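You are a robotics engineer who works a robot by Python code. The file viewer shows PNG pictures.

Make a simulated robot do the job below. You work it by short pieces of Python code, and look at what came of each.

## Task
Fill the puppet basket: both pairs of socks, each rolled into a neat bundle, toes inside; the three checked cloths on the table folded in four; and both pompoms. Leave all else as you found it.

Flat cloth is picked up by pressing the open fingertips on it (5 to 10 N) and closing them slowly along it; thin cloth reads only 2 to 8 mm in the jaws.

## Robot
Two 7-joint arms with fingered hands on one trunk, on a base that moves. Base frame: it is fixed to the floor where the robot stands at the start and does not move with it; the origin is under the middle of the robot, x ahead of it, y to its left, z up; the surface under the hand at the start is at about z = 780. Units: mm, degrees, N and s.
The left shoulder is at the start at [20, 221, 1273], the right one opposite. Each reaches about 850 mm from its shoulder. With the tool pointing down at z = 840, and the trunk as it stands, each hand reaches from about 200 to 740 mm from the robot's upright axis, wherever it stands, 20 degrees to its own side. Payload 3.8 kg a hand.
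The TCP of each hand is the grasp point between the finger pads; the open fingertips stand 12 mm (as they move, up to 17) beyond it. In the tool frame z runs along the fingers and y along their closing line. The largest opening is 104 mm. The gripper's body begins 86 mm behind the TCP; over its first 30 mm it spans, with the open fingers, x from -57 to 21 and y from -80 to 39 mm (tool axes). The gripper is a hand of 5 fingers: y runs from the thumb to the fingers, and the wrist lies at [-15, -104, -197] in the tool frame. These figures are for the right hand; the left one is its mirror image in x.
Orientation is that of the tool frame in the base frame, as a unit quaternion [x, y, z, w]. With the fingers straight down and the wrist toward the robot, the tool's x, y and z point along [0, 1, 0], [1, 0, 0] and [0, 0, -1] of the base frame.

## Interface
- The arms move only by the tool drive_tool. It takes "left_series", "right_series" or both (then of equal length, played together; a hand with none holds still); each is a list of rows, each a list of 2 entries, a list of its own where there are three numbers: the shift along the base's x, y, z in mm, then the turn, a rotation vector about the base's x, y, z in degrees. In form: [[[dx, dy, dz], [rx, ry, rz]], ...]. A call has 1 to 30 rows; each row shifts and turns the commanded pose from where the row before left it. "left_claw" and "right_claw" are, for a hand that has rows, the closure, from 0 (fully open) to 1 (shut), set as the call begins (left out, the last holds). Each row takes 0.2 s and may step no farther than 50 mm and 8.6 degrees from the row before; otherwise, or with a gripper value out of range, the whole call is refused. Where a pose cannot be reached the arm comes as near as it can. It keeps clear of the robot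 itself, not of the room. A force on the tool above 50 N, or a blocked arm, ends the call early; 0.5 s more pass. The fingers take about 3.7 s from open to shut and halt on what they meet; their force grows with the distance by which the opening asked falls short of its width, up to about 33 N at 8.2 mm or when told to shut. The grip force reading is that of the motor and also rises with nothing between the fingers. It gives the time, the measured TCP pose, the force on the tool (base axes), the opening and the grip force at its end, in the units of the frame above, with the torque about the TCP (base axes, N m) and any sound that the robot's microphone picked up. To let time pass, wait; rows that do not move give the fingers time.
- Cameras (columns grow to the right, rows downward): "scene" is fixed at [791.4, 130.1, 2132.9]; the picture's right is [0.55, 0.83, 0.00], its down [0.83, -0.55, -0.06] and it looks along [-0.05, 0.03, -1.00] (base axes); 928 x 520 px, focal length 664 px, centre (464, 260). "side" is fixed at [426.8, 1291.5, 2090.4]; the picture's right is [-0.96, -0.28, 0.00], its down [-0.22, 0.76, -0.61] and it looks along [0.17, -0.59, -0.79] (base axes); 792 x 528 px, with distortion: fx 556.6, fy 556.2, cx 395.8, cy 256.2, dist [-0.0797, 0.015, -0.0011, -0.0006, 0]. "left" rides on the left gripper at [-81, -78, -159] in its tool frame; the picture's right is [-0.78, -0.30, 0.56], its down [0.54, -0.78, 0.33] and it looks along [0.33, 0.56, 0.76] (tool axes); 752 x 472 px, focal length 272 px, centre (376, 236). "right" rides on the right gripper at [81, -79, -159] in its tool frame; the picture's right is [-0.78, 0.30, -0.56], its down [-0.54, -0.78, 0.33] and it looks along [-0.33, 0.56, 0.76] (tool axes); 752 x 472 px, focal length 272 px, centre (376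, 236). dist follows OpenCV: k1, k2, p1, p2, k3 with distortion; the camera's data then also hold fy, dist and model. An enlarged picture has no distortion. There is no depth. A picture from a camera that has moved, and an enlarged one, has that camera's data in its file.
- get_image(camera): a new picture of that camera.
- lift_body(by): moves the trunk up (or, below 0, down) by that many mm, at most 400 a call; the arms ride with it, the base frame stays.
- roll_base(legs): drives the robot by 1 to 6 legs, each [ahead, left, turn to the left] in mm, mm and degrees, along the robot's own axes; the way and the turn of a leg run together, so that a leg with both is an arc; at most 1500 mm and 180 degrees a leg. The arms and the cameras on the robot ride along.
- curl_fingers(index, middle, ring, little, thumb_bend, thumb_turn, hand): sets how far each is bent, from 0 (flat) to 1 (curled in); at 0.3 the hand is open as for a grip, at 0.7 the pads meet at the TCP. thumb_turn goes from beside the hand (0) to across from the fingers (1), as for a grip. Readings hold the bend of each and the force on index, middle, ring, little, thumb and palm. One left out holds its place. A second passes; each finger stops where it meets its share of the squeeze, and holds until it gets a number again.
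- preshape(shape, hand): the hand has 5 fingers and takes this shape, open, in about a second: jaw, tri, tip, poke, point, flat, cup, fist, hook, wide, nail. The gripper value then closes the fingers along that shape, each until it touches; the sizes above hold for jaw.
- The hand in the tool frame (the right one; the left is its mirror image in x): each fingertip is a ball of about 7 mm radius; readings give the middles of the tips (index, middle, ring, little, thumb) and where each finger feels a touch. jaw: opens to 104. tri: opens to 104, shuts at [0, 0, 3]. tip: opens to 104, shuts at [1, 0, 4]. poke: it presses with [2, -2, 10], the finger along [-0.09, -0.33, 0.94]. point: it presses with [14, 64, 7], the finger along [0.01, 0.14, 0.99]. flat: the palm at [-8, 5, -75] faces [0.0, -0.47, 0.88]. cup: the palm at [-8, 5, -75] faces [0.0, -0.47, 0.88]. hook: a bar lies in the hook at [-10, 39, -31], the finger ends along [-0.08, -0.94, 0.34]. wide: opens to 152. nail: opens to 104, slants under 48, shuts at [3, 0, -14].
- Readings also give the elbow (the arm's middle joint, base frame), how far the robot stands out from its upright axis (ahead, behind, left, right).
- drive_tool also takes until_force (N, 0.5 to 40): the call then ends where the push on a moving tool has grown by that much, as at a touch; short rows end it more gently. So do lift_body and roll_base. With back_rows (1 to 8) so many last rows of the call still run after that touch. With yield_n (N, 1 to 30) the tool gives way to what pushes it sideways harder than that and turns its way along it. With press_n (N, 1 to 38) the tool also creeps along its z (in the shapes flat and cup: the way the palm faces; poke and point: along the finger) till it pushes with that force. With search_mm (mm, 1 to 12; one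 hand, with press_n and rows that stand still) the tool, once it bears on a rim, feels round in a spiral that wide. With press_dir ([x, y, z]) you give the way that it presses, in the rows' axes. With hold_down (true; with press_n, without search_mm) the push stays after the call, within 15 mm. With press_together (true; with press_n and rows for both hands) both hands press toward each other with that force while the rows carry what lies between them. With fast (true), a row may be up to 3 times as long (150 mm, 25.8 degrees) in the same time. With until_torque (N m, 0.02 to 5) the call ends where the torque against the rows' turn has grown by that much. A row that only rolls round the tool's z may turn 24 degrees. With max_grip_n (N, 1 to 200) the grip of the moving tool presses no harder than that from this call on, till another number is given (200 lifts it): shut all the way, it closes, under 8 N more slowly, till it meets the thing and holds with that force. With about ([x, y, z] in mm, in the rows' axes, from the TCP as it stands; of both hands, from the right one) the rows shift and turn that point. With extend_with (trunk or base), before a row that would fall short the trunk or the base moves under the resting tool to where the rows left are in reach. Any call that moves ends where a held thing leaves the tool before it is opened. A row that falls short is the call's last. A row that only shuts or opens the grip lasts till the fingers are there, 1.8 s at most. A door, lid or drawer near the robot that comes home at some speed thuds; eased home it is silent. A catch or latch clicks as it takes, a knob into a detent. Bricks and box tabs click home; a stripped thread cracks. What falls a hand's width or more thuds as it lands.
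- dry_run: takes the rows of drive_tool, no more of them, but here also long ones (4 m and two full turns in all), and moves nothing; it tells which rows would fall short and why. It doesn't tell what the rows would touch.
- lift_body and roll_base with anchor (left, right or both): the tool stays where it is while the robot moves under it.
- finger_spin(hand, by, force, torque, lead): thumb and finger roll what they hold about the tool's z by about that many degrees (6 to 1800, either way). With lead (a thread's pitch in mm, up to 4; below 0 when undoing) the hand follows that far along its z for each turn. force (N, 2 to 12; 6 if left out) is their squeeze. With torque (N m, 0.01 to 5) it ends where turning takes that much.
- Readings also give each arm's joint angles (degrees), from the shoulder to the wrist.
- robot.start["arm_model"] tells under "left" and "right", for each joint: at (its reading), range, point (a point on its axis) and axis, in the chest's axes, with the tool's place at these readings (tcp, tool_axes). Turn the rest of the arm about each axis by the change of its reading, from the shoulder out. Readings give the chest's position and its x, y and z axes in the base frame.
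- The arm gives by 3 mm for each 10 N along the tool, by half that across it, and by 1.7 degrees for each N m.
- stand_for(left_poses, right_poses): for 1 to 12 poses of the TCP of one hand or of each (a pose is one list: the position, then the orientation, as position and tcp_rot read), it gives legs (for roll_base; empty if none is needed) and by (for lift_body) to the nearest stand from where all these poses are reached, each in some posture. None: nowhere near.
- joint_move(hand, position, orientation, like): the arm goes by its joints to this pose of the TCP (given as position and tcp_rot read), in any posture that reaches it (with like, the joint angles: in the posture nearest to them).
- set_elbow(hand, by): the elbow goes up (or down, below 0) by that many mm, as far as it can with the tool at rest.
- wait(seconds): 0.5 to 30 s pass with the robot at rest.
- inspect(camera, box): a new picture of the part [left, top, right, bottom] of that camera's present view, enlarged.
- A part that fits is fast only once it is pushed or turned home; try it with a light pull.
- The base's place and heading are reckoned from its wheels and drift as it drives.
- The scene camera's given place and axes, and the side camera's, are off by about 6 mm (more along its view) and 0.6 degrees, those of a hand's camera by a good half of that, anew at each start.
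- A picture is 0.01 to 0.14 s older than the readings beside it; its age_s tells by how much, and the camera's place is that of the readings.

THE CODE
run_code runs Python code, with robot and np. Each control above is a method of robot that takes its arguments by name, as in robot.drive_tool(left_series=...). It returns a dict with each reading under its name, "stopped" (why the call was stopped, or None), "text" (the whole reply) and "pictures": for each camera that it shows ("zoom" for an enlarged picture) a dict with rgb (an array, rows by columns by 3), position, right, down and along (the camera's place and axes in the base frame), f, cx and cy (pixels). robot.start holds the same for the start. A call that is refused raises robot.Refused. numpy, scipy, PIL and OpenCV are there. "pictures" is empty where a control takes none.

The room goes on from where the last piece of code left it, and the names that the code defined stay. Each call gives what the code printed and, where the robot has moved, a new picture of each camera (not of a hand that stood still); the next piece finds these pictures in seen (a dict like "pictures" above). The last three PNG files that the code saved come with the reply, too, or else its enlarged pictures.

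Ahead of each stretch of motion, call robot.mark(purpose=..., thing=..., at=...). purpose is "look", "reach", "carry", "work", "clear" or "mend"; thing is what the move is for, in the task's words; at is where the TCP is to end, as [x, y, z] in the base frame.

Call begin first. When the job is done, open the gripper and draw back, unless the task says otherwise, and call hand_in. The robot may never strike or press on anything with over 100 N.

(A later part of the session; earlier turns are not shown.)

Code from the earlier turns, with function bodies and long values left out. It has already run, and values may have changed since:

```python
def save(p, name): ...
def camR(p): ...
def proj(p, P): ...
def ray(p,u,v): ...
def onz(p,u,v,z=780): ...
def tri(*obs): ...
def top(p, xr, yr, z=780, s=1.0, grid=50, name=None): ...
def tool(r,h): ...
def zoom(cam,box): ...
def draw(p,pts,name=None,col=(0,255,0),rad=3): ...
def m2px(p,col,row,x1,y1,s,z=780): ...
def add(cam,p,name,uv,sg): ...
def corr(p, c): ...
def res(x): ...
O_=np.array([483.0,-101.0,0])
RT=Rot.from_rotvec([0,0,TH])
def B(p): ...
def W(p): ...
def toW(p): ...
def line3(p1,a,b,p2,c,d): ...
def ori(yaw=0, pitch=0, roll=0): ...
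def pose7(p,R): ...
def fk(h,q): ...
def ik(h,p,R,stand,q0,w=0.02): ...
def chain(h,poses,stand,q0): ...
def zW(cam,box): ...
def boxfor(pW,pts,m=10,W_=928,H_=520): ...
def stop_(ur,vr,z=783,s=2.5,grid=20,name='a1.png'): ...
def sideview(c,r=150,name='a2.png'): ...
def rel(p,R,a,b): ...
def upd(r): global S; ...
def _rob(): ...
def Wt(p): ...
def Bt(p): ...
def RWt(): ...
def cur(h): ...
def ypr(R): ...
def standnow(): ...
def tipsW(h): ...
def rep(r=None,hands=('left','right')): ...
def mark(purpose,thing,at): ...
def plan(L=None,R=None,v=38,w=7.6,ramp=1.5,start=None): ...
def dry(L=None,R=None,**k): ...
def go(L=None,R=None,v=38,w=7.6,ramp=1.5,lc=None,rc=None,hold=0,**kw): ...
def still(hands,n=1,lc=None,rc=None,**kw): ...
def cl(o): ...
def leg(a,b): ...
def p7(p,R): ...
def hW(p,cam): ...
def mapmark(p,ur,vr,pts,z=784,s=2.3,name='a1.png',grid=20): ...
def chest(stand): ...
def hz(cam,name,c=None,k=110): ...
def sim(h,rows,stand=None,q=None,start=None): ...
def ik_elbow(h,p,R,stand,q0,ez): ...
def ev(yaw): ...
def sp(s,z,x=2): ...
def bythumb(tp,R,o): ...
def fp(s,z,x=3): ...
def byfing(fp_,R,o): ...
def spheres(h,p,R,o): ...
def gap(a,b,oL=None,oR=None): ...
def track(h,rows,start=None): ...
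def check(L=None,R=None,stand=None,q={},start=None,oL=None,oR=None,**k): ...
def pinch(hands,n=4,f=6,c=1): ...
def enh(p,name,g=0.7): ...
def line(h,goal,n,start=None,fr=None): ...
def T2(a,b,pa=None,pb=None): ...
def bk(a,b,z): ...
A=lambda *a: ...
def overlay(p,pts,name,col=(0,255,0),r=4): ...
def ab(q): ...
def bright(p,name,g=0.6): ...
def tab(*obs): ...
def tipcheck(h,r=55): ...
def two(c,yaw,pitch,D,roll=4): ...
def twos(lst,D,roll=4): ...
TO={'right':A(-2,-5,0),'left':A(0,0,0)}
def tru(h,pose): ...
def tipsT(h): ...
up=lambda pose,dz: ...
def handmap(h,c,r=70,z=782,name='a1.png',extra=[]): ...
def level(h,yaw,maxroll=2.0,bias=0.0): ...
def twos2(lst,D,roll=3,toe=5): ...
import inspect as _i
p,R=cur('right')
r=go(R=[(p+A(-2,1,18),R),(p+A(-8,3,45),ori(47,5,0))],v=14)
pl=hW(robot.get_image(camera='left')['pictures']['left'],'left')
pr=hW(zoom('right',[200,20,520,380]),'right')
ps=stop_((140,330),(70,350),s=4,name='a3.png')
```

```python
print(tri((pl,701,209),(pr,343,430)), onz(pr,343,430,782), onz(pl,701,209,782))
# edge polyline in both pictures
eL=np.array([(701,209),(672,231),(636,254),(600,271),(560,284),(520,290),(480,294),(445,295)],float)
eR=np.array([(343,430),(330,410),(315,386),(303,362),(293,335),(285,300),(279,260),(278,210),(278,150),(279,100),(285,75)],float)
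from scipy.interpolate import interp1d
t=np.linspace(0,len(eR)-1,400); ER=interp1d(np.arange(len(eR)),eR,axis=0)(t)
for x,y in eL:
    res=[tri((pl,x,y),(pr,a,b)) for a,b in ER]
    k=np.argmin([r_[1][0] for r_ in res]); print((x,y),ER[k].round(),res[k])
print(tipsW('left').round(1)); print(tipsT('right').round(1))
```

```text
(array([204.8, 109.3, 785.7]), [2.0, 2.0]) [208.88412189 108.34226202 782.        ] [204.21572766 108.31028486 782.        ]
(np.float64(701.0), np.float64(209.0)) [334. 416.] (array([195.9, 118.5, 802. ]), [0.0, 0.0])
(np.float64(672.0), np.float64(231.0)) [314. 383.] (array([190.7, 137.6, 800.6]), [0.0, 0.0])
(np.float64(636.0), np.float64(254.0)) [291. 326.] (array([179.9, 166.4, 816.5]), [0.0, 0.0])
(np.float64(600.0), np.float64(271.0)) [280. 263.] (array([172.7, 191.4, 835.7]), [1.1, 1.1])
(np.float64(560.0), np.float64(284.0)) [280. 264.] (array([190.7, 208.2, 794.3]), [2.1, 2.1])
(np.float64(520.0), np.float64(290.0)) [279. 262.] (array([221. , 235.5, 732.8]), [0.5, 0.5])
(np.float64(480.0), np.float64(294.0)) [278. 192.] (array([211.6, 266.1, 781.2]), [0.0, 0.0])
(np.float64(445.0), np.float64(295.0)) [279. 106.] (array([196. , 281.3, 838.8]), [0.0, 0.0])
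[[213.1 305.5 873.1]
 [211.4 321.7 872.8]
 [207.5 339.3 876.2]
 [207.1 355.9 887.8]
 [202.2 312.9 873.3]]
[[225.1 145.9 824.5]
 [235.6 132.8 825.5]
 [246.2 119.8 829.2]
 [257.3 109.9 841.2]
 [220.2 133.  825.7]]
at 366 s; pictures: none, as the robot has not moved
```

```python
eS=np.array([(199,120),(196,140),(193,165),(190,200),(187,230),(183,252),(180.5,270),(186,288)],float)
t=np.linspace(0,len(eS)-1,300); ES=interp1d(np.arange(len(eS)),eS,axis=0)(t)
px=[proj(ps,A(a,b,783)) for a,b in ES]
for x,y in eL[1:]:
    res=[tri((pl,x,y),(ps,a,b)) for a,b in px]
    k=np.argmin([r_[1][0] for r_ in res]); print((x,y),ES[k].round(),res[k])
p=hW(zoom('left',[500,130,752,300]),'left'); save(p,'a1.png')
```

```text
(np.float64(672.0), np.float64(231.0)) [197. 130.] (array([197.3, 130.4, 783.5]), [0.0, 0.0])
(np.float64(636.0), np.float64(254.0)) [194. 155.] (array([193.8, 154.4, 778.6]), [0.1, 0.1])
(np.float64(600.0), np.float64(271.0)) [192. 179.] (array([191.5, 179.4, 779.9]), [0.2, 0.2])
(np.float64(560.0), np.float64(284.0)) [189. 208.] (array([189.6, 208.2, 791.1]), [0.1, 0.1])
(np.float64(520.0), np.float64(290.0)) [186. 234.] (array([188.1, 234.6, 813.4]), [0.0, 0.0])
(np.float64(480.0), np.float64(294.0)) [182. 257.] (array([185.8, 257.9, 839.2]), [0.0, 0.0])
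(np.float64(445.0), np.float64(295.0)) [183. 277.] (array([187.2, 276.5, 856.5]), [0.1, 0.1])
at 366 s; pictures: a1.png
```

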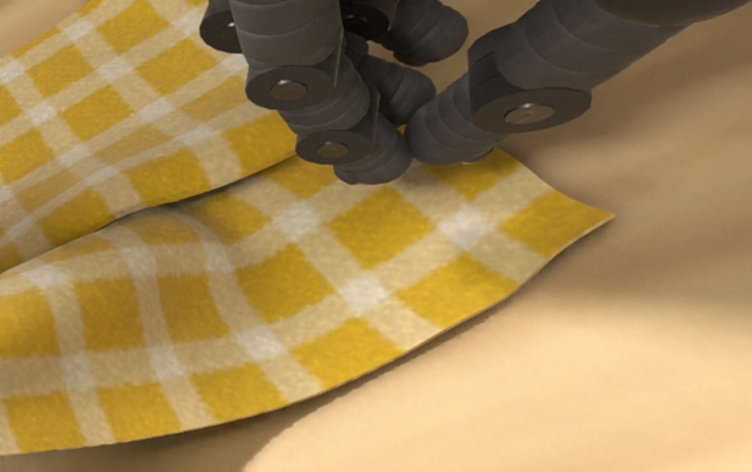

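```python
o=48
def TP(u,v,z,yw,pt=33,rl=0,o=48): return tru('right',bythumb(A(u,v,z),ori(yw,pt,rl),o))
for yw in (5,15):
    W=[(A(215,160,845),ori(32,18,0)),TP(166,214,806,yw),TP(174,222,791.5,yw),TP(206,221,791,yw),TP(215,180,791,yw+3),TP(224,140,791,yw+6)]
    print(check(R=W,oR=48))
    print([w[0].round() for w in W])
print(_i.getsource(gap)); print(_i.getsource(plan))
```

```text
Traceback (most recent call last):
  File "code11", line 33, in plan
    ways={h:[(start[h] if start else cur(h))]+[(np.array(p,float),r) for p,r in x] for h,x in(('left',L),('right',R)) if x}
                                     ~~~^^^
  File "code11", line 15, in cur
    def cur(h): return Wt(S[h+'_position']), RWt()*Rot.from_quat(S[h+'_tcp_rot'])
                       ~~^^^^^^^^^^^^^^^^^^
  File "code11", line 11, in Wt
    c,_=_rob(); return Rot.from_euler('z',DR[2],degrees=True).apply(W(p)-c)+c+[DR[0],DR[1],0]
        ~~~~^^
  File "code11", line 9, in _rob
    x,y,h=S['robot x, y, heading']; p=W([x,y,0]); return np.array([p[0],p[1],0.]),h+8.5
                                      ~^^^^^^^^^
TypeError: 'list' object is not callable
at 366 s; pictures: none, as the robot has not moved
```

```python
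def W(p): return RT.inv().apply(np.asarray(p,float)-O_)  # base -> table
print(cur('right')[0])
for yw in (5,15):
    WP=[(A(215,160,845),ori(32,18,0)),TP(166,214,806,yw),TP(174,222,791.5,yw),TP(206,221,791,yw),TP(215,180,791,yw+3),TP(224,140,791,yw+6)]
    print(check(R=WP,oR=48))
    print([w_[0].round() for w_ in WP])
```

```text
[226.44686132 141.86492343 829.7       ]
right 12 rows err 0.0 0.0 elbow v min -189.0 z min 923.0 wrist v min 46.0 z min 922.0 cam z min 904.0   
   q min [ 13.   4. -58.  88. -48. -52.   4.] max [ 46.  33. -46. 107.  47. -39.  66.] end [ 19.  19. -46.  95. -32. -39.  61.]
hand gap 43
True
[array([215., 160., 845.]), array([195., 219., 828.]), array([203., 227., 814.]), array([235., 226., 813.]), array([243., 186., 813.]), array([252., 147., 813.])]
right 11 rows err 0.0 0.0 elbow v min -190.0 z min 923.0 wrist v min 45.0 z min 922.0 cam z min 904.0   
   q min [ 11.   7. -58.  91. -39. -50.   4.] max [ 46.  33. -46. 106.  47. -30.  55.] end [ 21.  23. -46.  95. -20. -30.  51.]
hand gap 47
True
[array([215., 160., 845.]), array([193., 223., 828.]), array([201., 231., 814.]), array([233., 230., 813.]), array([242., 191., 813.]), array([250., 152., 813.])]
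at 366 s; pictures: none, as the robot has not moved
```

```python
mark('mend','yellow checked cloth',A(235,226,813))
yw=10
r=go(R=[(A(212,165,845),ori(32,18,0)),TP(165,212,812,yw),TP(172,222,794,yw)],v=[30,30,14],rc=cl(48),max_grip_n=200)
rep(r,['right']); print(tipsT('right').round(1))
pl=hW(robot.get_image(camera='left')['pictures']['left'],'left'); save(pl,'a1.png')
hz('right','a2.png')
```

```text
> right joints allow a turn about the tool's z of: [40.0, -90.0]
  > stops so far: 1
right [199.9 229.6 815.9] ypr [10.1 33.  -0.1] open 46.0 grip 0.0 F [-0.1  0.3 -0.2] ff [0.0, 0.0, 0.1, 0.0, 0.1, 0.1] elbow [-194.  -77.  928.] q [ 16.  10. -53.  95. -44. -49.  65.]
t 368.6 stand [-3.0210e+02  1.7000e+02 -2.0000e-01  1.2135e+03]
[[222.5 237.1 826. ]
 [225.6 221.3 826.8]
 [226.6 204.3 830.1]
 [225.2 189.8 841.9]
 [171.9 221.9 793.8]]
at 369 s; pictures: scene, right, side, a1.png, a2.png
```

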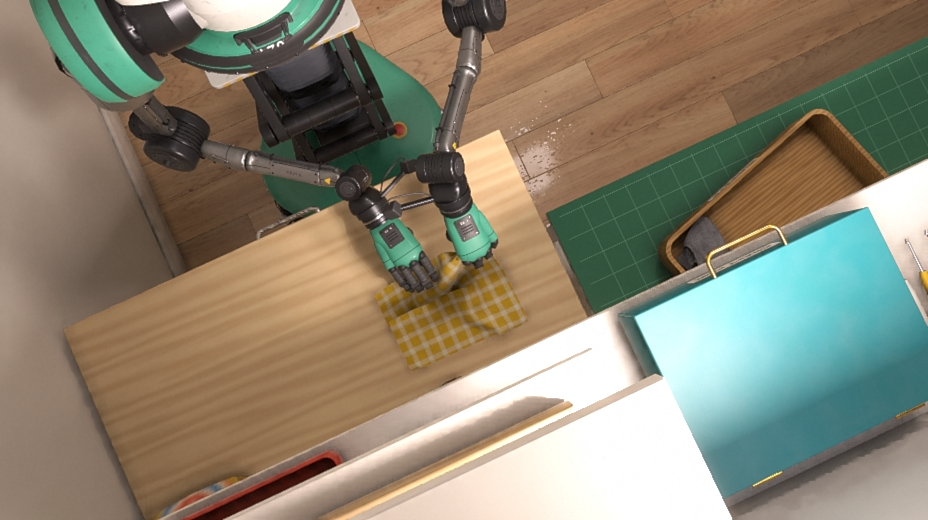

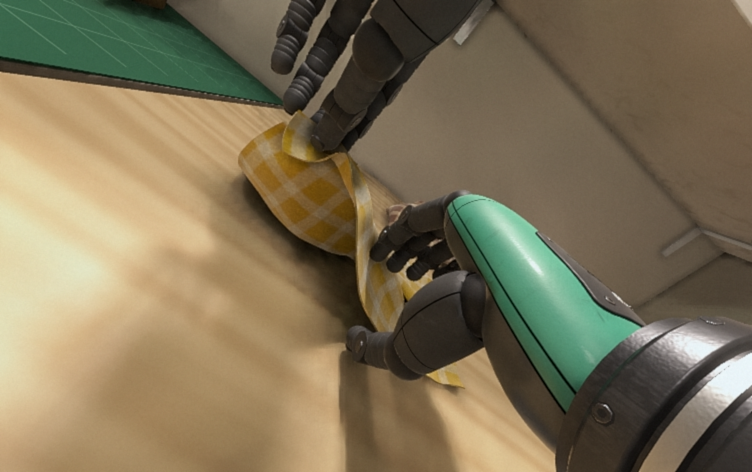

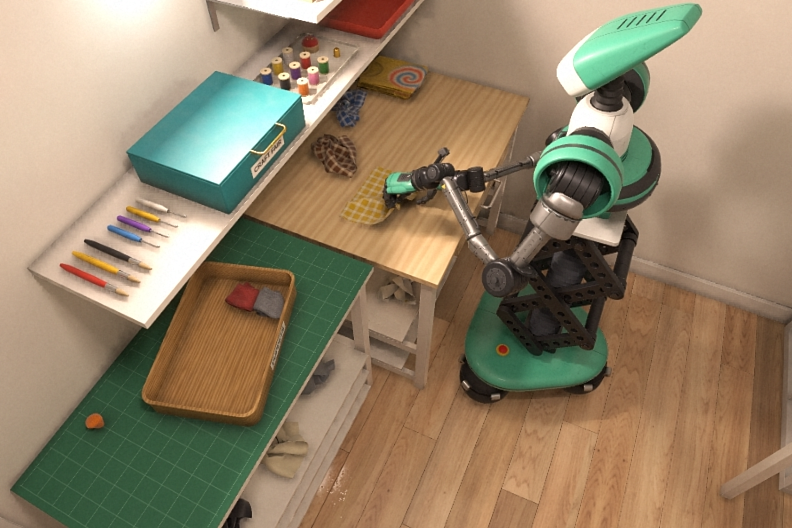

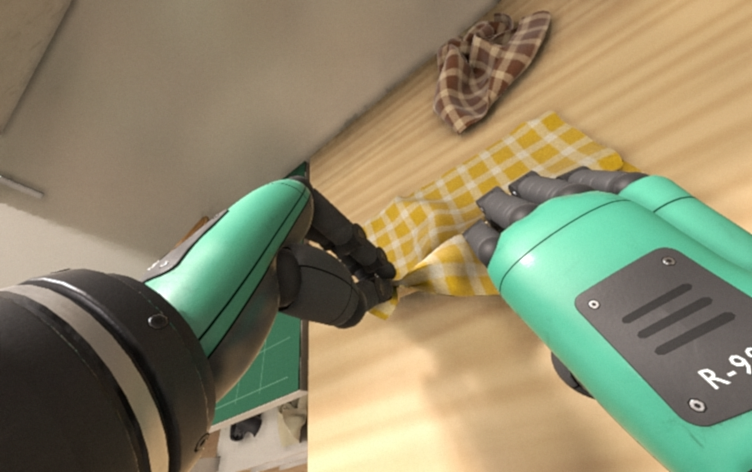

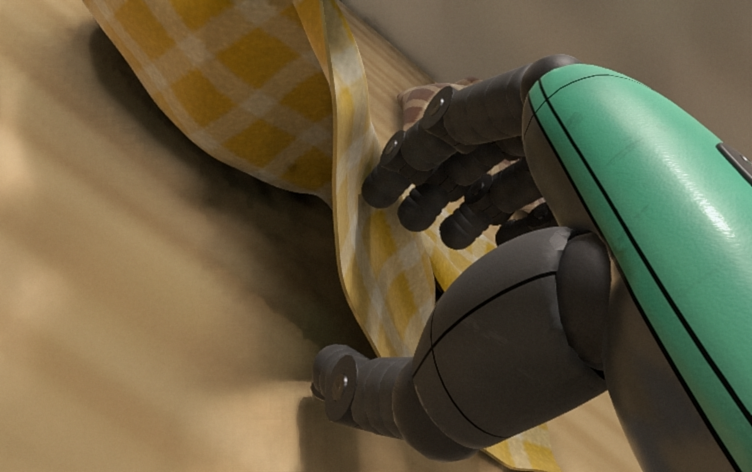

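```python
mark('mend','yellow checked cloth',A(247,165,813))
r=go(R=[TP(195,223,791.5,10),TP(212,212,791.5,11),TP(220,165,791.5,14)],v=14)
rep(r,['right']); print(tipsT('right').round(1))
pl=hW(zoom('left',[430,80,752,330]),'left'); save(pl,'a1.png')
hz('right','a2.png',c=(376,300))
ps=stop_((140,330),(70,350),s=4,name='a3.png')
```

```text
> right joints allow a turn about the tool's z of: [60.0, -330.0]
  > stops so far: 1
right [247.9 173.8 814.3] ypr [14. 33. -0.] open 46.0 grip 0.2 F [ 0.   0.4 -0.4] ff [0.0, 0.0, 0.0, 0.0, 0.0, 0.0] elbow [-169. -121.  944.] q [ 21.  18. -49.  94. -31. -39.  61.]
t 370.7 stand [-3.0210e+02  1.7000e+02 -2.0000e-01  1.2131e+03]
[[270.  182.8 824.4]
 [274.1 167.2 825.1]
 [276.3 150.4 828.4]
 [275.9 135.8 840.2]
 [220.4 164.2 792.2]]
at 371 s; pictures: scene, right, side, a1.png, a2.png, a3.png
```

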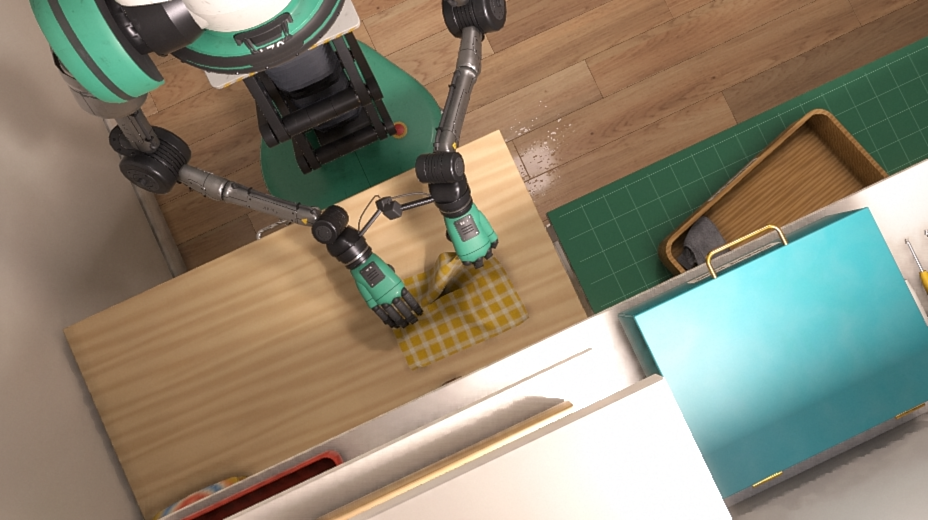

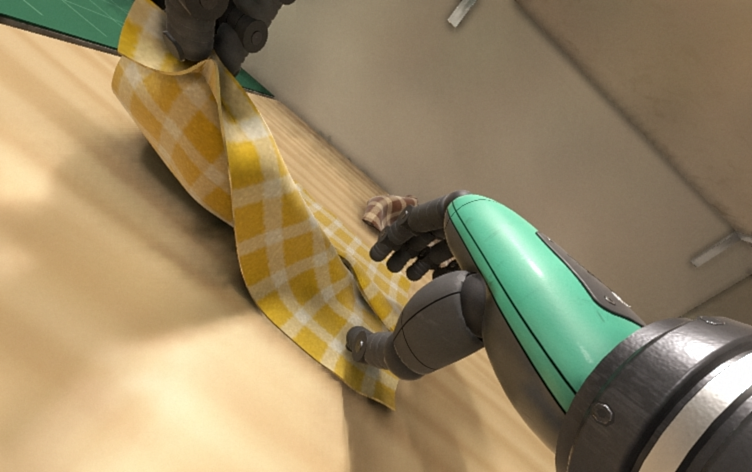

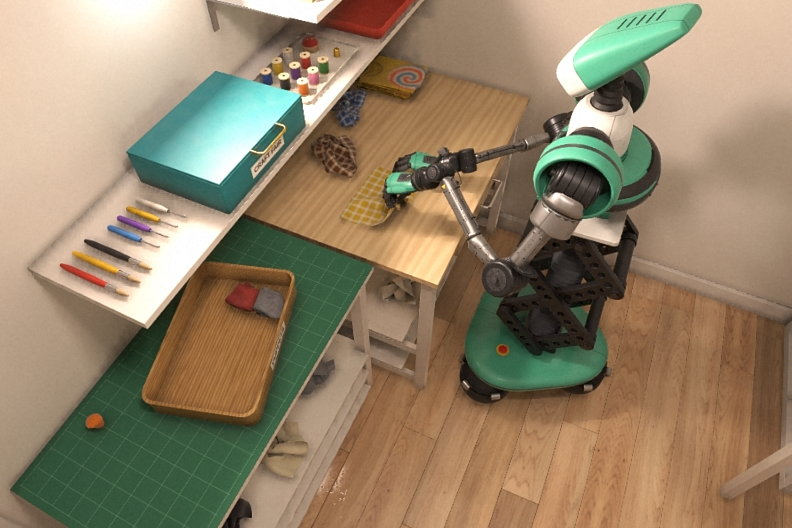

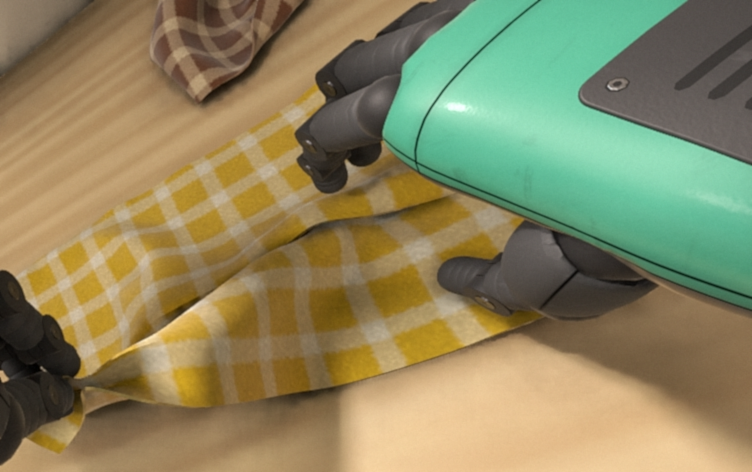

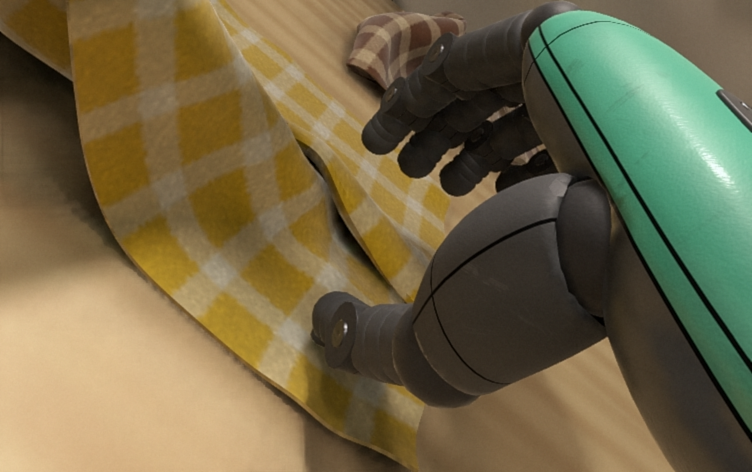

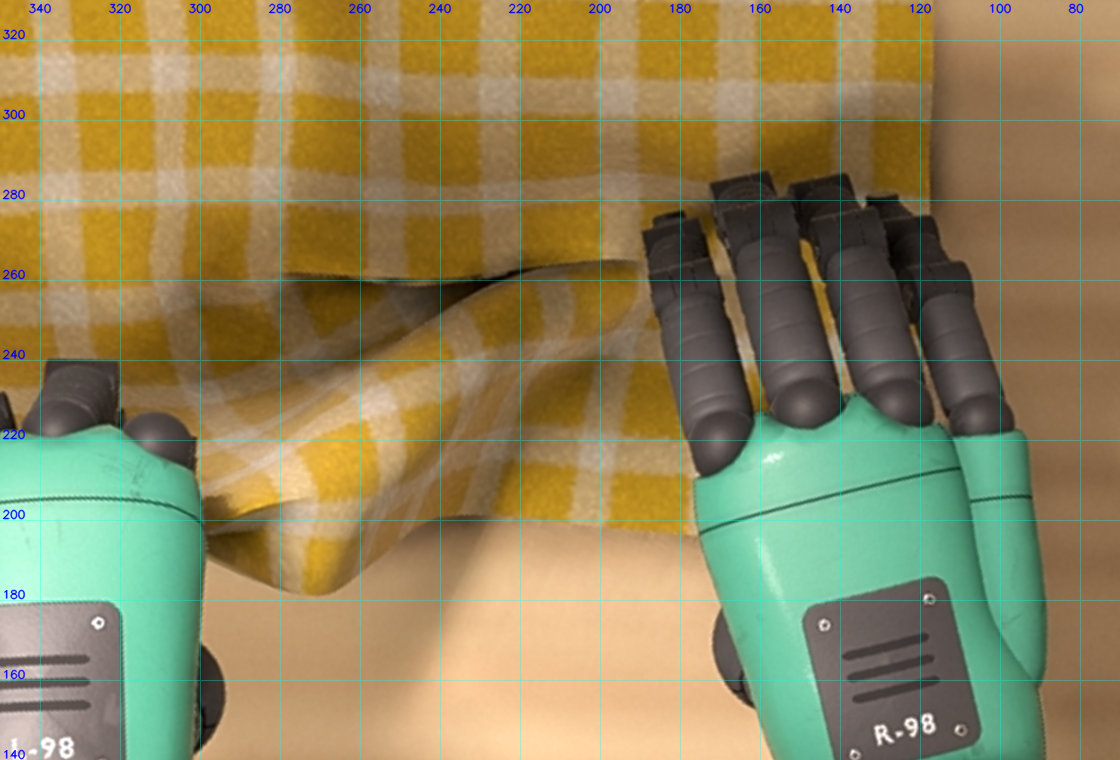

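```python
Lw=[(A(208,311,900),ori(3,12,-2)),(A(205,300,1010),ori(3,20,-2)),(A(200,290,1135),ori(3,28,-2))]
Rw=[(A(232,140,850),ori(14,28,12)),(A(205,100,890),ori(12,18,32)),(A(195,100,915),ori(10,12,48))]
print(check(L=Lw,R=Rw,oR=60))
```

```text
left 10 rows err 0.0 0.0 elbow v min 481.0 z min 955.0 wrist v min 302.0 z min 1054.0 cam z min 1024.0   
   q min [  17.   21.  -28.  117.    1. -100.   36.] max [ 41.  27. -26. 134.   3. -74.  41.] end [  41.   21.  -26.  134.    2. -100.   36.]
right 10 rows err 0.0 0.0 elbow v min -288.0 z min 947.0 wrist v min -76.0 z min 932.0 cam z min 917.0   
   q min [ 22.  21. -66.  97. -26. -39.  33.] max [ 46.  59. -49. 111.  79. -13.  60.] end [ 46.  59. -66. 108.  79. -13.  33.]
hand gap 61
True
at 371 s; pictures: none, as the robot has not moved
```

```python
Lw=[(A(208,311,900),ori(3,12,-2)),(A(208,300,1010),ori(3,22,-2)),(A(210,290,1130),ori(3,32,-2))]
mark('mend','yellow checked cloth',Lw[-1][0])
r=go(L=Lw,R=Rw,v=28,rc=cl(56))
rep(r)
sideview(A(210,260,950),r=260,name='a2.png')
ps=stop_((100,400),(50,420),s=2.6,name='a3.png')
```

```text
> left joints allow a turn about the tool's z of: [240.0, -70.0]
  > right joints allow a turn about the tool's z of: [0.0, 0.0]
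  > stops so far: 1
left [ 210.2  290.1 1130. ] ypr [ 3.2 32.  -2. ] open 0.0 grip 33.4 F [-0.9 -1.6 -1.3] ff [0.0, 0.1, 0.0, 0.0, 0.0, 0.0] elbow [-97. 484. 992.] q [ 37.  21. -27. 134.  -2. -93.  36.]
right [195.6  99.4 914.6] ypr [ 9.8 12.  48.1] open 54.7 grip 0.0 F [ 0.   0.4 -0.4] ff [0.0, 0.0, 0.0, 0.1, 0.0, 0.0] elbow [-143. -287. 1092.] q [ 47.  59. -68. 107.  81. -12.  33.]
t 373.6 stand [-3.0210e+02  1.7000e+02 -2.0000e-01  1.2142e+03]
at 374 s; pictures: scene, right, left, side, a2.png, a3.png
```

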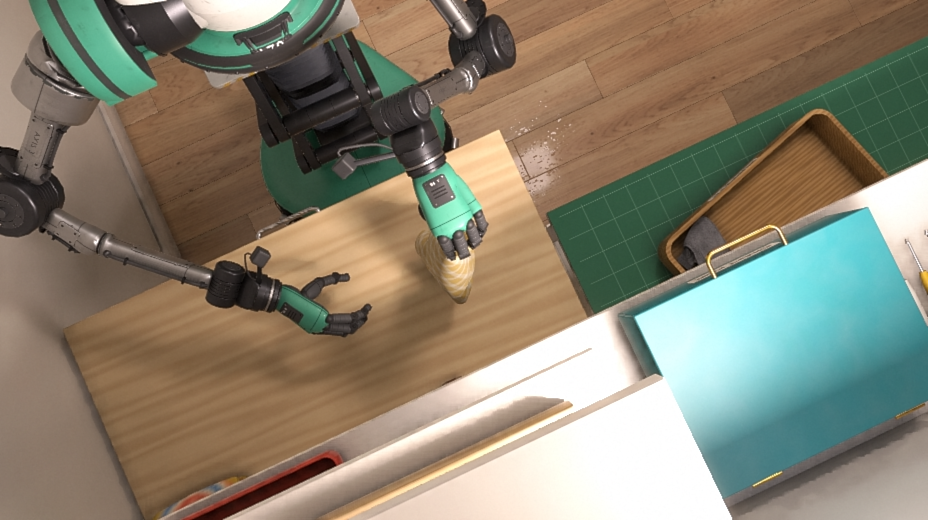

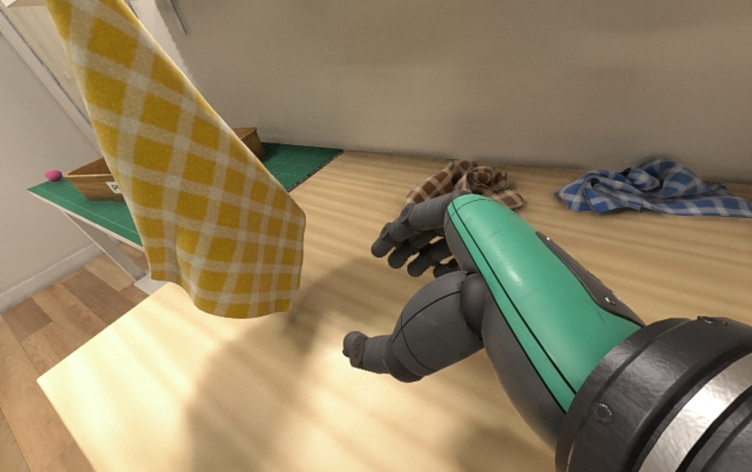

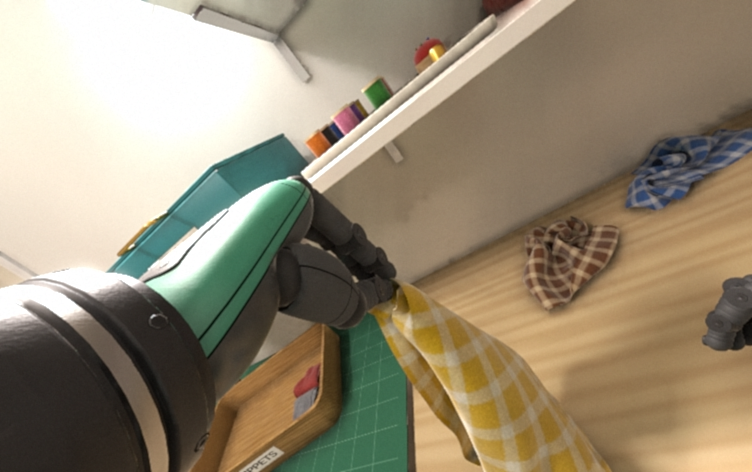

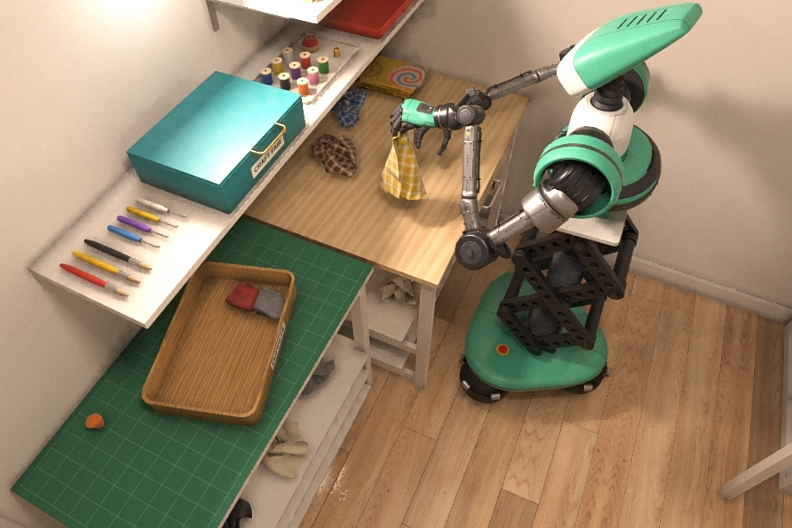

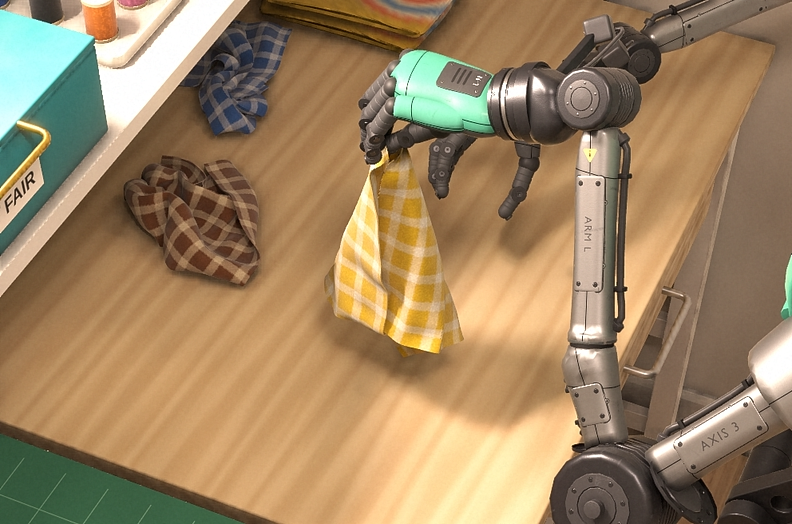

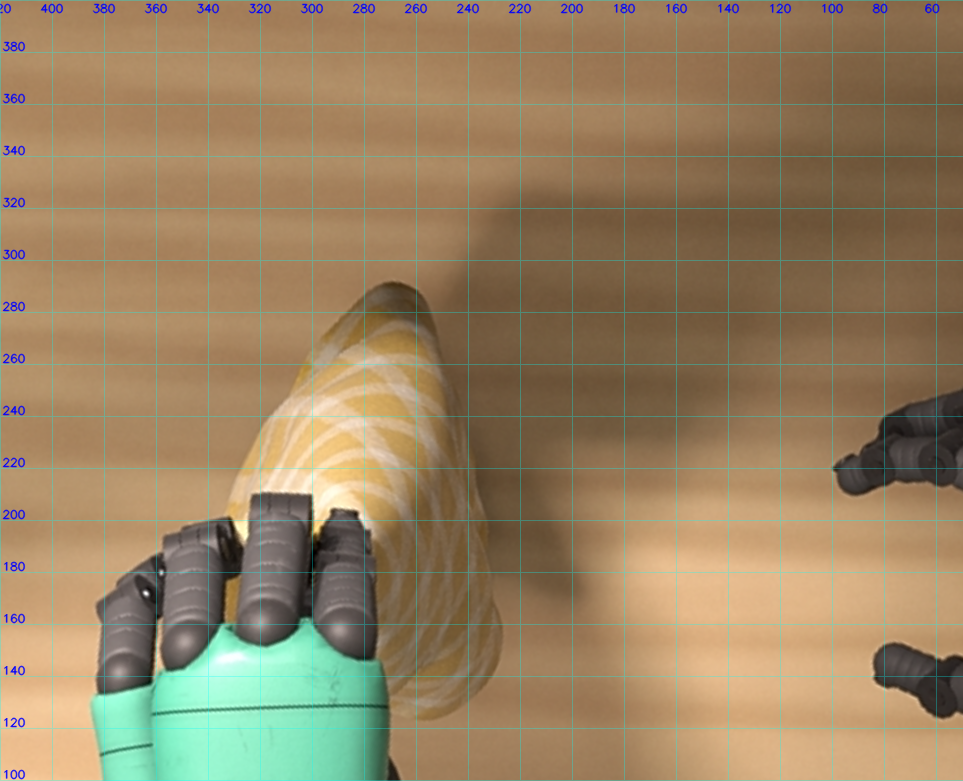

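```python
pS=sideview(A(200,290,930),r=150,name='a1.png')
pL=hW(zoom('left',[340,250,700,472]),'left'); save(pL,'a2.png')
pR=hW(zoom('right',[0,60,420,330]),'right'); save(pR,'a3.png')
print(robot.start['arm_model']['left'].keys() if isinstance(robot.start['arm_model']['left'],dict) else None)
am=robot.start['arm_model']
for h in('left','right'):
    js=am[h]['joints'] if isinstance(am[h],dict) and 'joints' in am[h] else am[h]
    print(h,[j['range'] for j in js] if isinstance(js,list) else js)
```

```text
dict_keys(['at', 'range', 'point', 'axis', 'slides', 'tcp', 'tool_axes'])
left {'at': [33.33, 13.28, -23.41, 86.33, 10.34, -75.9, 22.17], 'range': [[-66.0, 170.0], [-23.0, 147.0], [-147.0, 147.0], [2.0, 144.0], [-164.0, 164.0], [-115.0, 115.0], [-172.0, 172.0]], 'point': [[39.7, 152.1, 0.2], [39.7, 221.2, 0.2], [86.6, 241.3, -71.0], [220.1, 276.8, -224.5], [323.5, 245.4, -210.0], [512.9, 162.6, -126.3], [547.5, 162.4, -169.0]], 'axis': [[0.0, -1.0, 0.0001], [0.8354, 0.0, 0.5497], [-0.535, -0.2297, 0.8131], [-0.216, -0.8932, -0.3944], [-0.8494, 0.3711, -0.3752], [-0.2989, -0.9243, -0.2374], [-0.6288, 0.0036, 0.7776]], 'slides': [False, False, False, False, False, False, False], 'tcp': [624.0, 147.0, -319.8], 'tool_axes': [[0.006, 1.0, 0.0002], [0.9994, -0.006, 0.0342], [0.0342, 0.0, -0.9994]]}
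right {'at': [30.65, 59.32, -37.06, 112.7, -140.34, 67.1, -137.85], 'range': [[-66.0, 170.0], [-23.0, 147.0], [-147.0, 147.0], [2.0, 144.0], [-164.0, 164.0], [-115.0, 115.0], [-172.0, 172.0]], 'point': [[39.7, -152.0, 0.3], [39.7, -221.0, 0.3], [62.5, -296.4, -38.2], [143.9, -463.1, -129.0], [243.3, -418.5, -127.4], [416.6, -281.2, -97.7], [451.4, -281.2, -140.2]], 'axis': [[0.0, -1.0, 0.0001], [-0.8602, 0.0, -0.51], [0.2602, -0.8601, -0.4388], [0.1683, -0.4071, 0.8977], [0.7767, 0.6155, 0.1335], [-0.5169, 0.7441, -0.4232], [0.6337, 0.0002, -0.7736]], 'slides': [False, False, False, False, False, False, False], 'tcp': [528.9, -266.0, -290.5], 'tool_axes': [[0.003, 1.0, 0.0027], [0.9992, -0.0031, 0.0405], [0.0405, 0.0026, -0.9992]]}
at 376 s; pictures: a1.png, a2.png, a3.png
```

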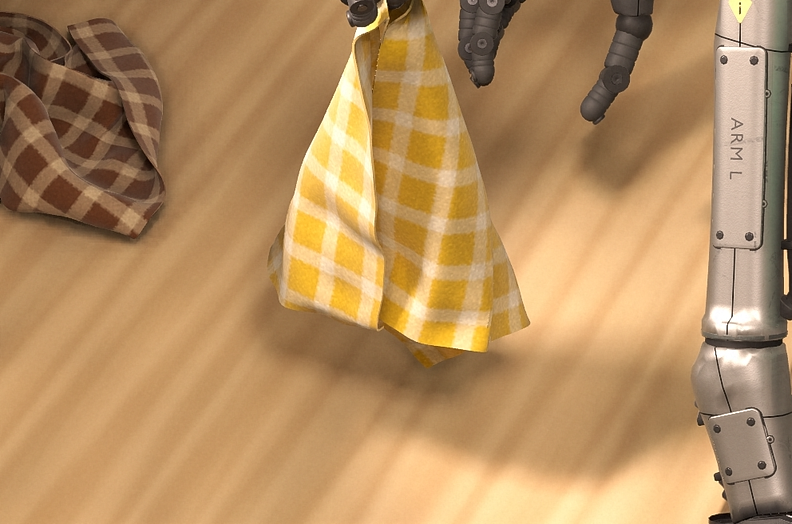

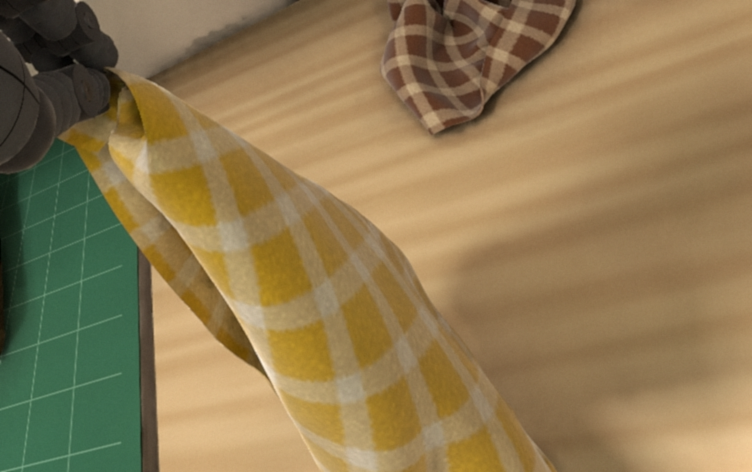

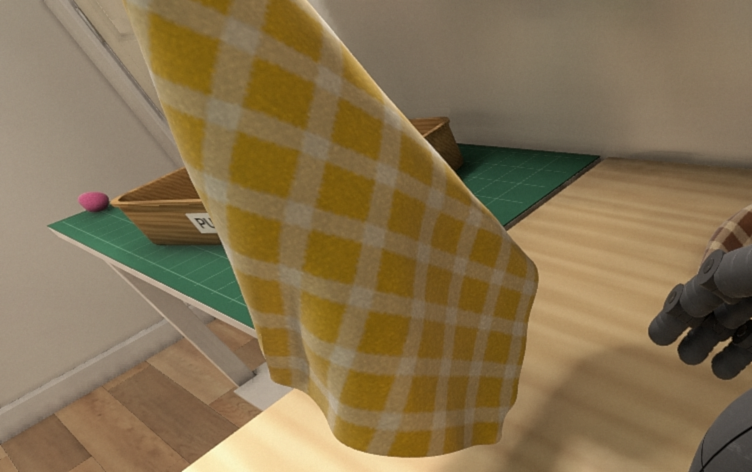

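```python
print('C3',tri((pS,428,367),(pR,497,441)))
print('near tube',tri((pS,528,325),(pR,345,450)), tri((pS,487,351),(pR,272,380)))
print('far tube',tri((pS,270,270),(pR,537,275)))
hd=-130; e_=A(np.cos(np.radians(hd)),np.sin(np.radians(hd)),0)
P0=A(275,415,1135)
Lw=[(A(250,360,1142),ori(-20,32,-2)),(P0,ori(-40,32,-2))]
Rw=[(A(180,40,925),ori(10,10,35)),(A(165,-40,930),ori(10,8,20))]
print(check(L=Lw,R=Rw))
L2=[(P0+e_*s_+A(0,0,-dz),ori(-40,pt,-2)) for s_,dz,pt in [(25,15,31),(100,95,25),(200,195,17),(290,285,10),(345,335,5)]]
R2=line('right',(A(150,-150,930),ori(10,5,10)),5,start=Rw[-1])
print(check(L=Lw+L2,R=Rw+R2)); print([x_[0].round() for x_ in L2])
```

```text
C3 (array([196. , 242.7, 800.6]), [3.2, 3.2])
near tube (array([130.4, 250.7, 873.7]), [2.8, 2.8]) (array([135.3, 303.1, 899.2]), [3.2, 3.2])
far tube (array([292.8, 266.3, 866.3]), [1.1, 1.1])
left 8 rows err 0.0 0.0 elbow v min 491.0 z min 992.0 wrist v min 315.0 z min 1243.0 cam z min 1227.0   
   q min [ 33.  23. -24. 101.   2. -91. -25.] max [ 39.  33.   5. 134.  72. -72.  34.] end [ 39.  33.   5. 101.  72. -76. -25.]
right 8 rows err 0.0 0.0 elbow v min -334.0 z min 1093.0 wrist v min -143.0 z min 1015.0 cam z min 1064.0   
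   q min [ 46.  60. -67. 108.  59. -32.  37.] max [ 48.  80. -61. 122.  76. -13.  48.] end [ 48.  80. -61. 122.  59. -32.  46.]
hand gap 214
True
left 20 rows err 0.0 0.0 elbow v min 445.0 z min 923.0 wrist v min 245.0 z min 987.0 cam z min 954.0   
   q min [ -3.  14. -35. 104.   3. -91. -23.] max [ 38.  33.   5. 134.  71. -64.  34.] end [ -3.  14. -35. 121.  10. -64.  -1.]
right 20 rows err 0.0 0.0 elbow v min -344.0 z min 1093.0 wrist v min -219.0 z min 1016.0 cam z min 1064.0   
   q min [ 46.  60. -67. 108.  60. -31.  28.] max [ 48.  92. -61. 122.  76. -14.  48.] end [ 48.  92. -62. 120.  73. -31.  28.]
hand gap 216
True
[array([ 259.,  396., 1120.]), array([ 211.,  338., 1040.]), array([146., 262., 940.]), array([ 89., 193., 850.]), array([ 53., 151., 800.])]
at 376 s; pictures: none, as the robot has not moved
```

```python
hd=-106; e_=A(np.cos(np.radians(hd)),np.sin(np.radians(hd)),0)
P0=A(296,440,1132)
Lw=[(A(255,375,1138),ori(-10,32,-2)),(P0,ori(-19,32,-2))]
L2=[(P0+e_*s_+A(0,0,-dz),ori(-19,pt,-2)) for s_,dz,pt in [(30,22,31),(115,95,25),(235,200,17),(325,280,10),(385,332,5)]]
Rall=line('right',(A(180,-140,930),ori(15,6,10)),5)
print(check(L=Lw+L2[:3],R=Rall)); print([x_[0].round() for x_ in L2])
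mark('work','yellow checked cloth',L2[2][0])
r=go(L=Lw+L2[:3],R=Rall,v=[30,26,20,24,24])
rep(r)
sideview(A(215,290,830),r=230,name='a2.png')
ps=stop_((0,420),(0,480),s=2,name='a3.png')
```

```text
left 15 rows err 0.0 0.0 elbow v min 453.0 z min 946.0 wrist v min 286.0 z min 1089.0 cam z min 1064.0   
   q min [ 22.  15. -27. 110.   2. -91.  -3.] max [ 36.  34.   2. 134.  50. -68.  34.] end [ 22.  15. -27. 114.  11. -68.  17.]
right 15 rows err 0.0 0.0 elbow v min -340.0 z min 1094.0 wrist v min -219.0 z min 1014.0 cam z min 1062.0   
   q min [ 48.  60. -68. 108.  79. -33.  16.] max [ 54.  86. -65. 113.  83. -13.  34.] end [ 54.  86. -65. 113.  80. -33.  16.]
hand gap 219
True
[array([ 288.,  411., 1110.]), array([ 264.,  329., 1037.]), array([231., 214., 932.]), array([206., 128., 852.]), array([190.,  70., 800.])]
  > left joints allow a turn about the tool's z of: [210.0, -70.0]
  > right joints allow a turn about the tool's z of: [150.0, -170.0]
  > stops so far: 1
left [231.4 213.6 931.6] ypr [-19.   17.2  -2.1] open 0.0 grip 32.7 F [-0.4 -0.6 -0.2] ff [0.0, 0.0, 0.0, 0.0, 0.0, 0.1] elbow [-152.  462.  952.] q [ 23.  17. -29. 113.  12. -67.  19.]
right [ 179.8 -139.9  930.8] ypr [15.1  6.1  9.9] open 54.7 grip 0.2 F [-0.   0.1 -0.3] ff [0.1, 0.1, 0.0, 0.0, 0.0, 0.0] elbow [-224. -340. 1188.] q [ 52.  85. -63. 113.  80. -33.  16.]
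t 381.2 stand [-3.0210e+02  1.7000e+02 -2.0000e-01  1.2142e+03]
at 381 s; pictures: scene, right, left, side, a2.png, a3.png
```

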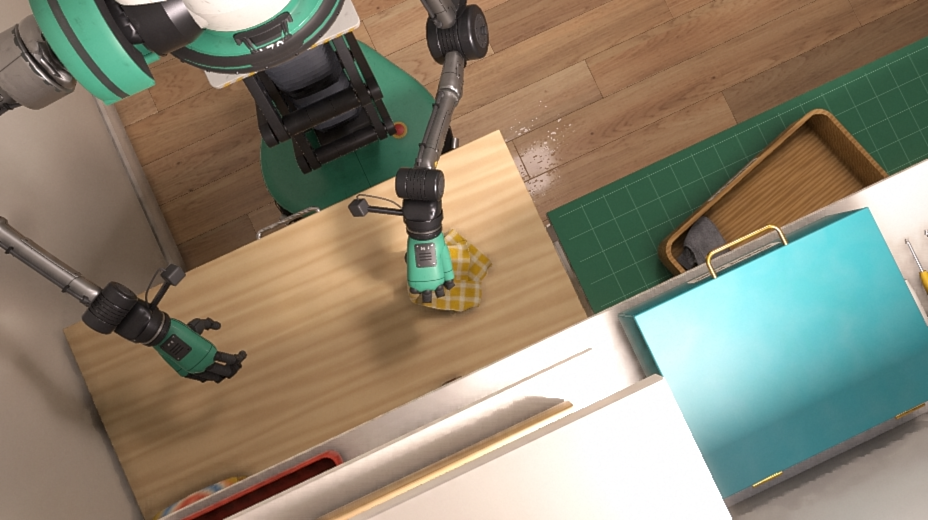

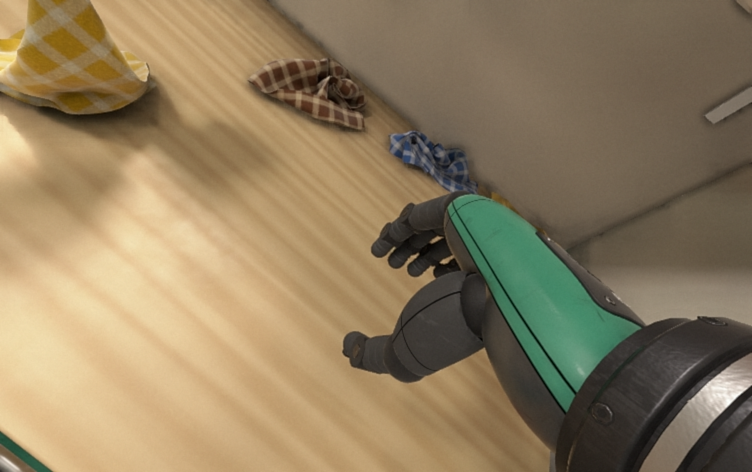

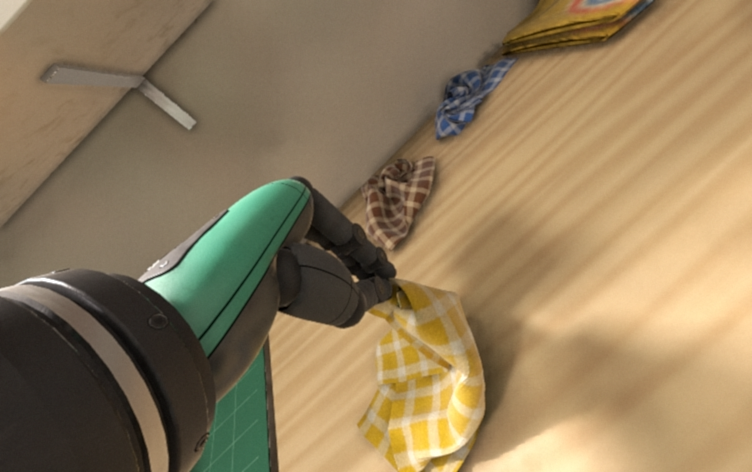

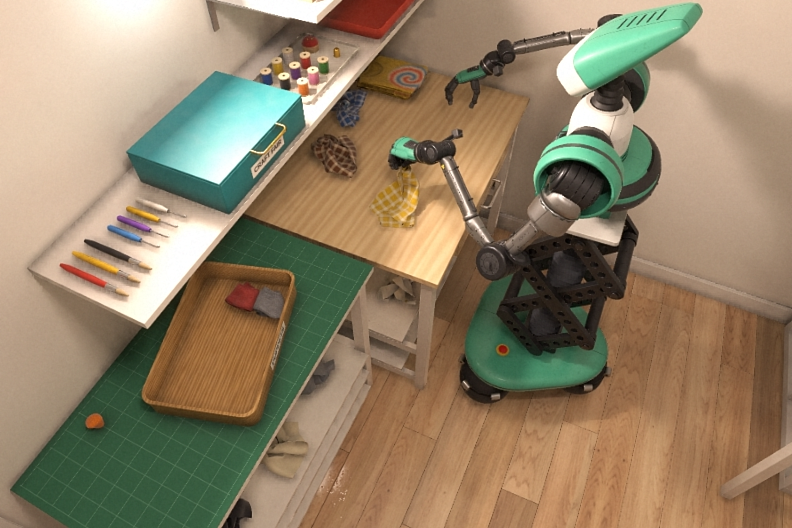

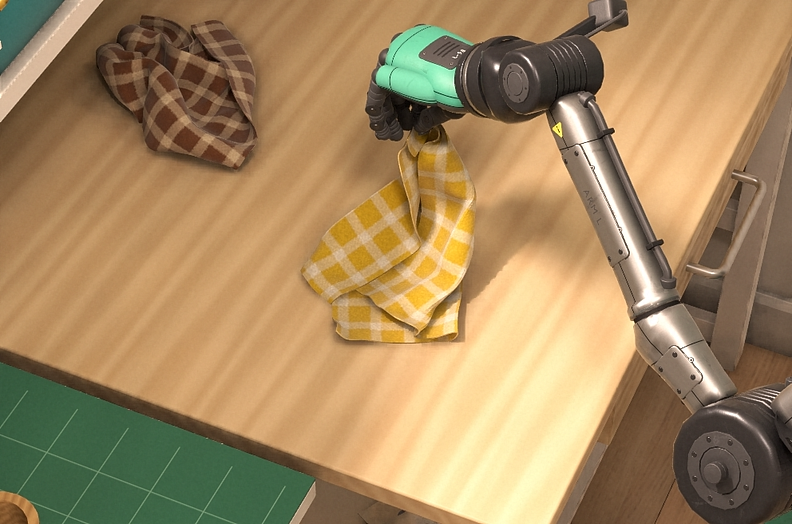

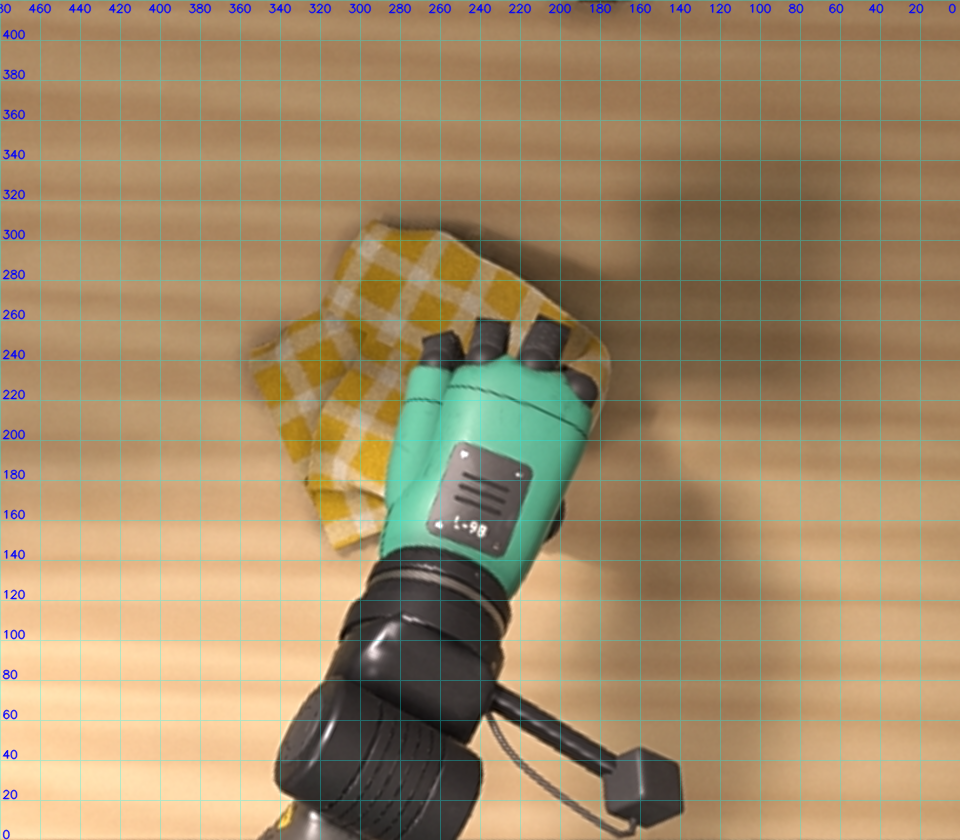

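```python
pS=sideview(A(225,260,830),r=115,name='a1.png')
pL=hW(zoom('left',[300,260,600,472]),'left'); save(pL,'a2.png')
pR=hW(zoom('right',[0,0,220,138]),'right'); save(pR,'a3.png')
```

```text
at 381 s; pictures: a1.png, a2.png, a3.png
```

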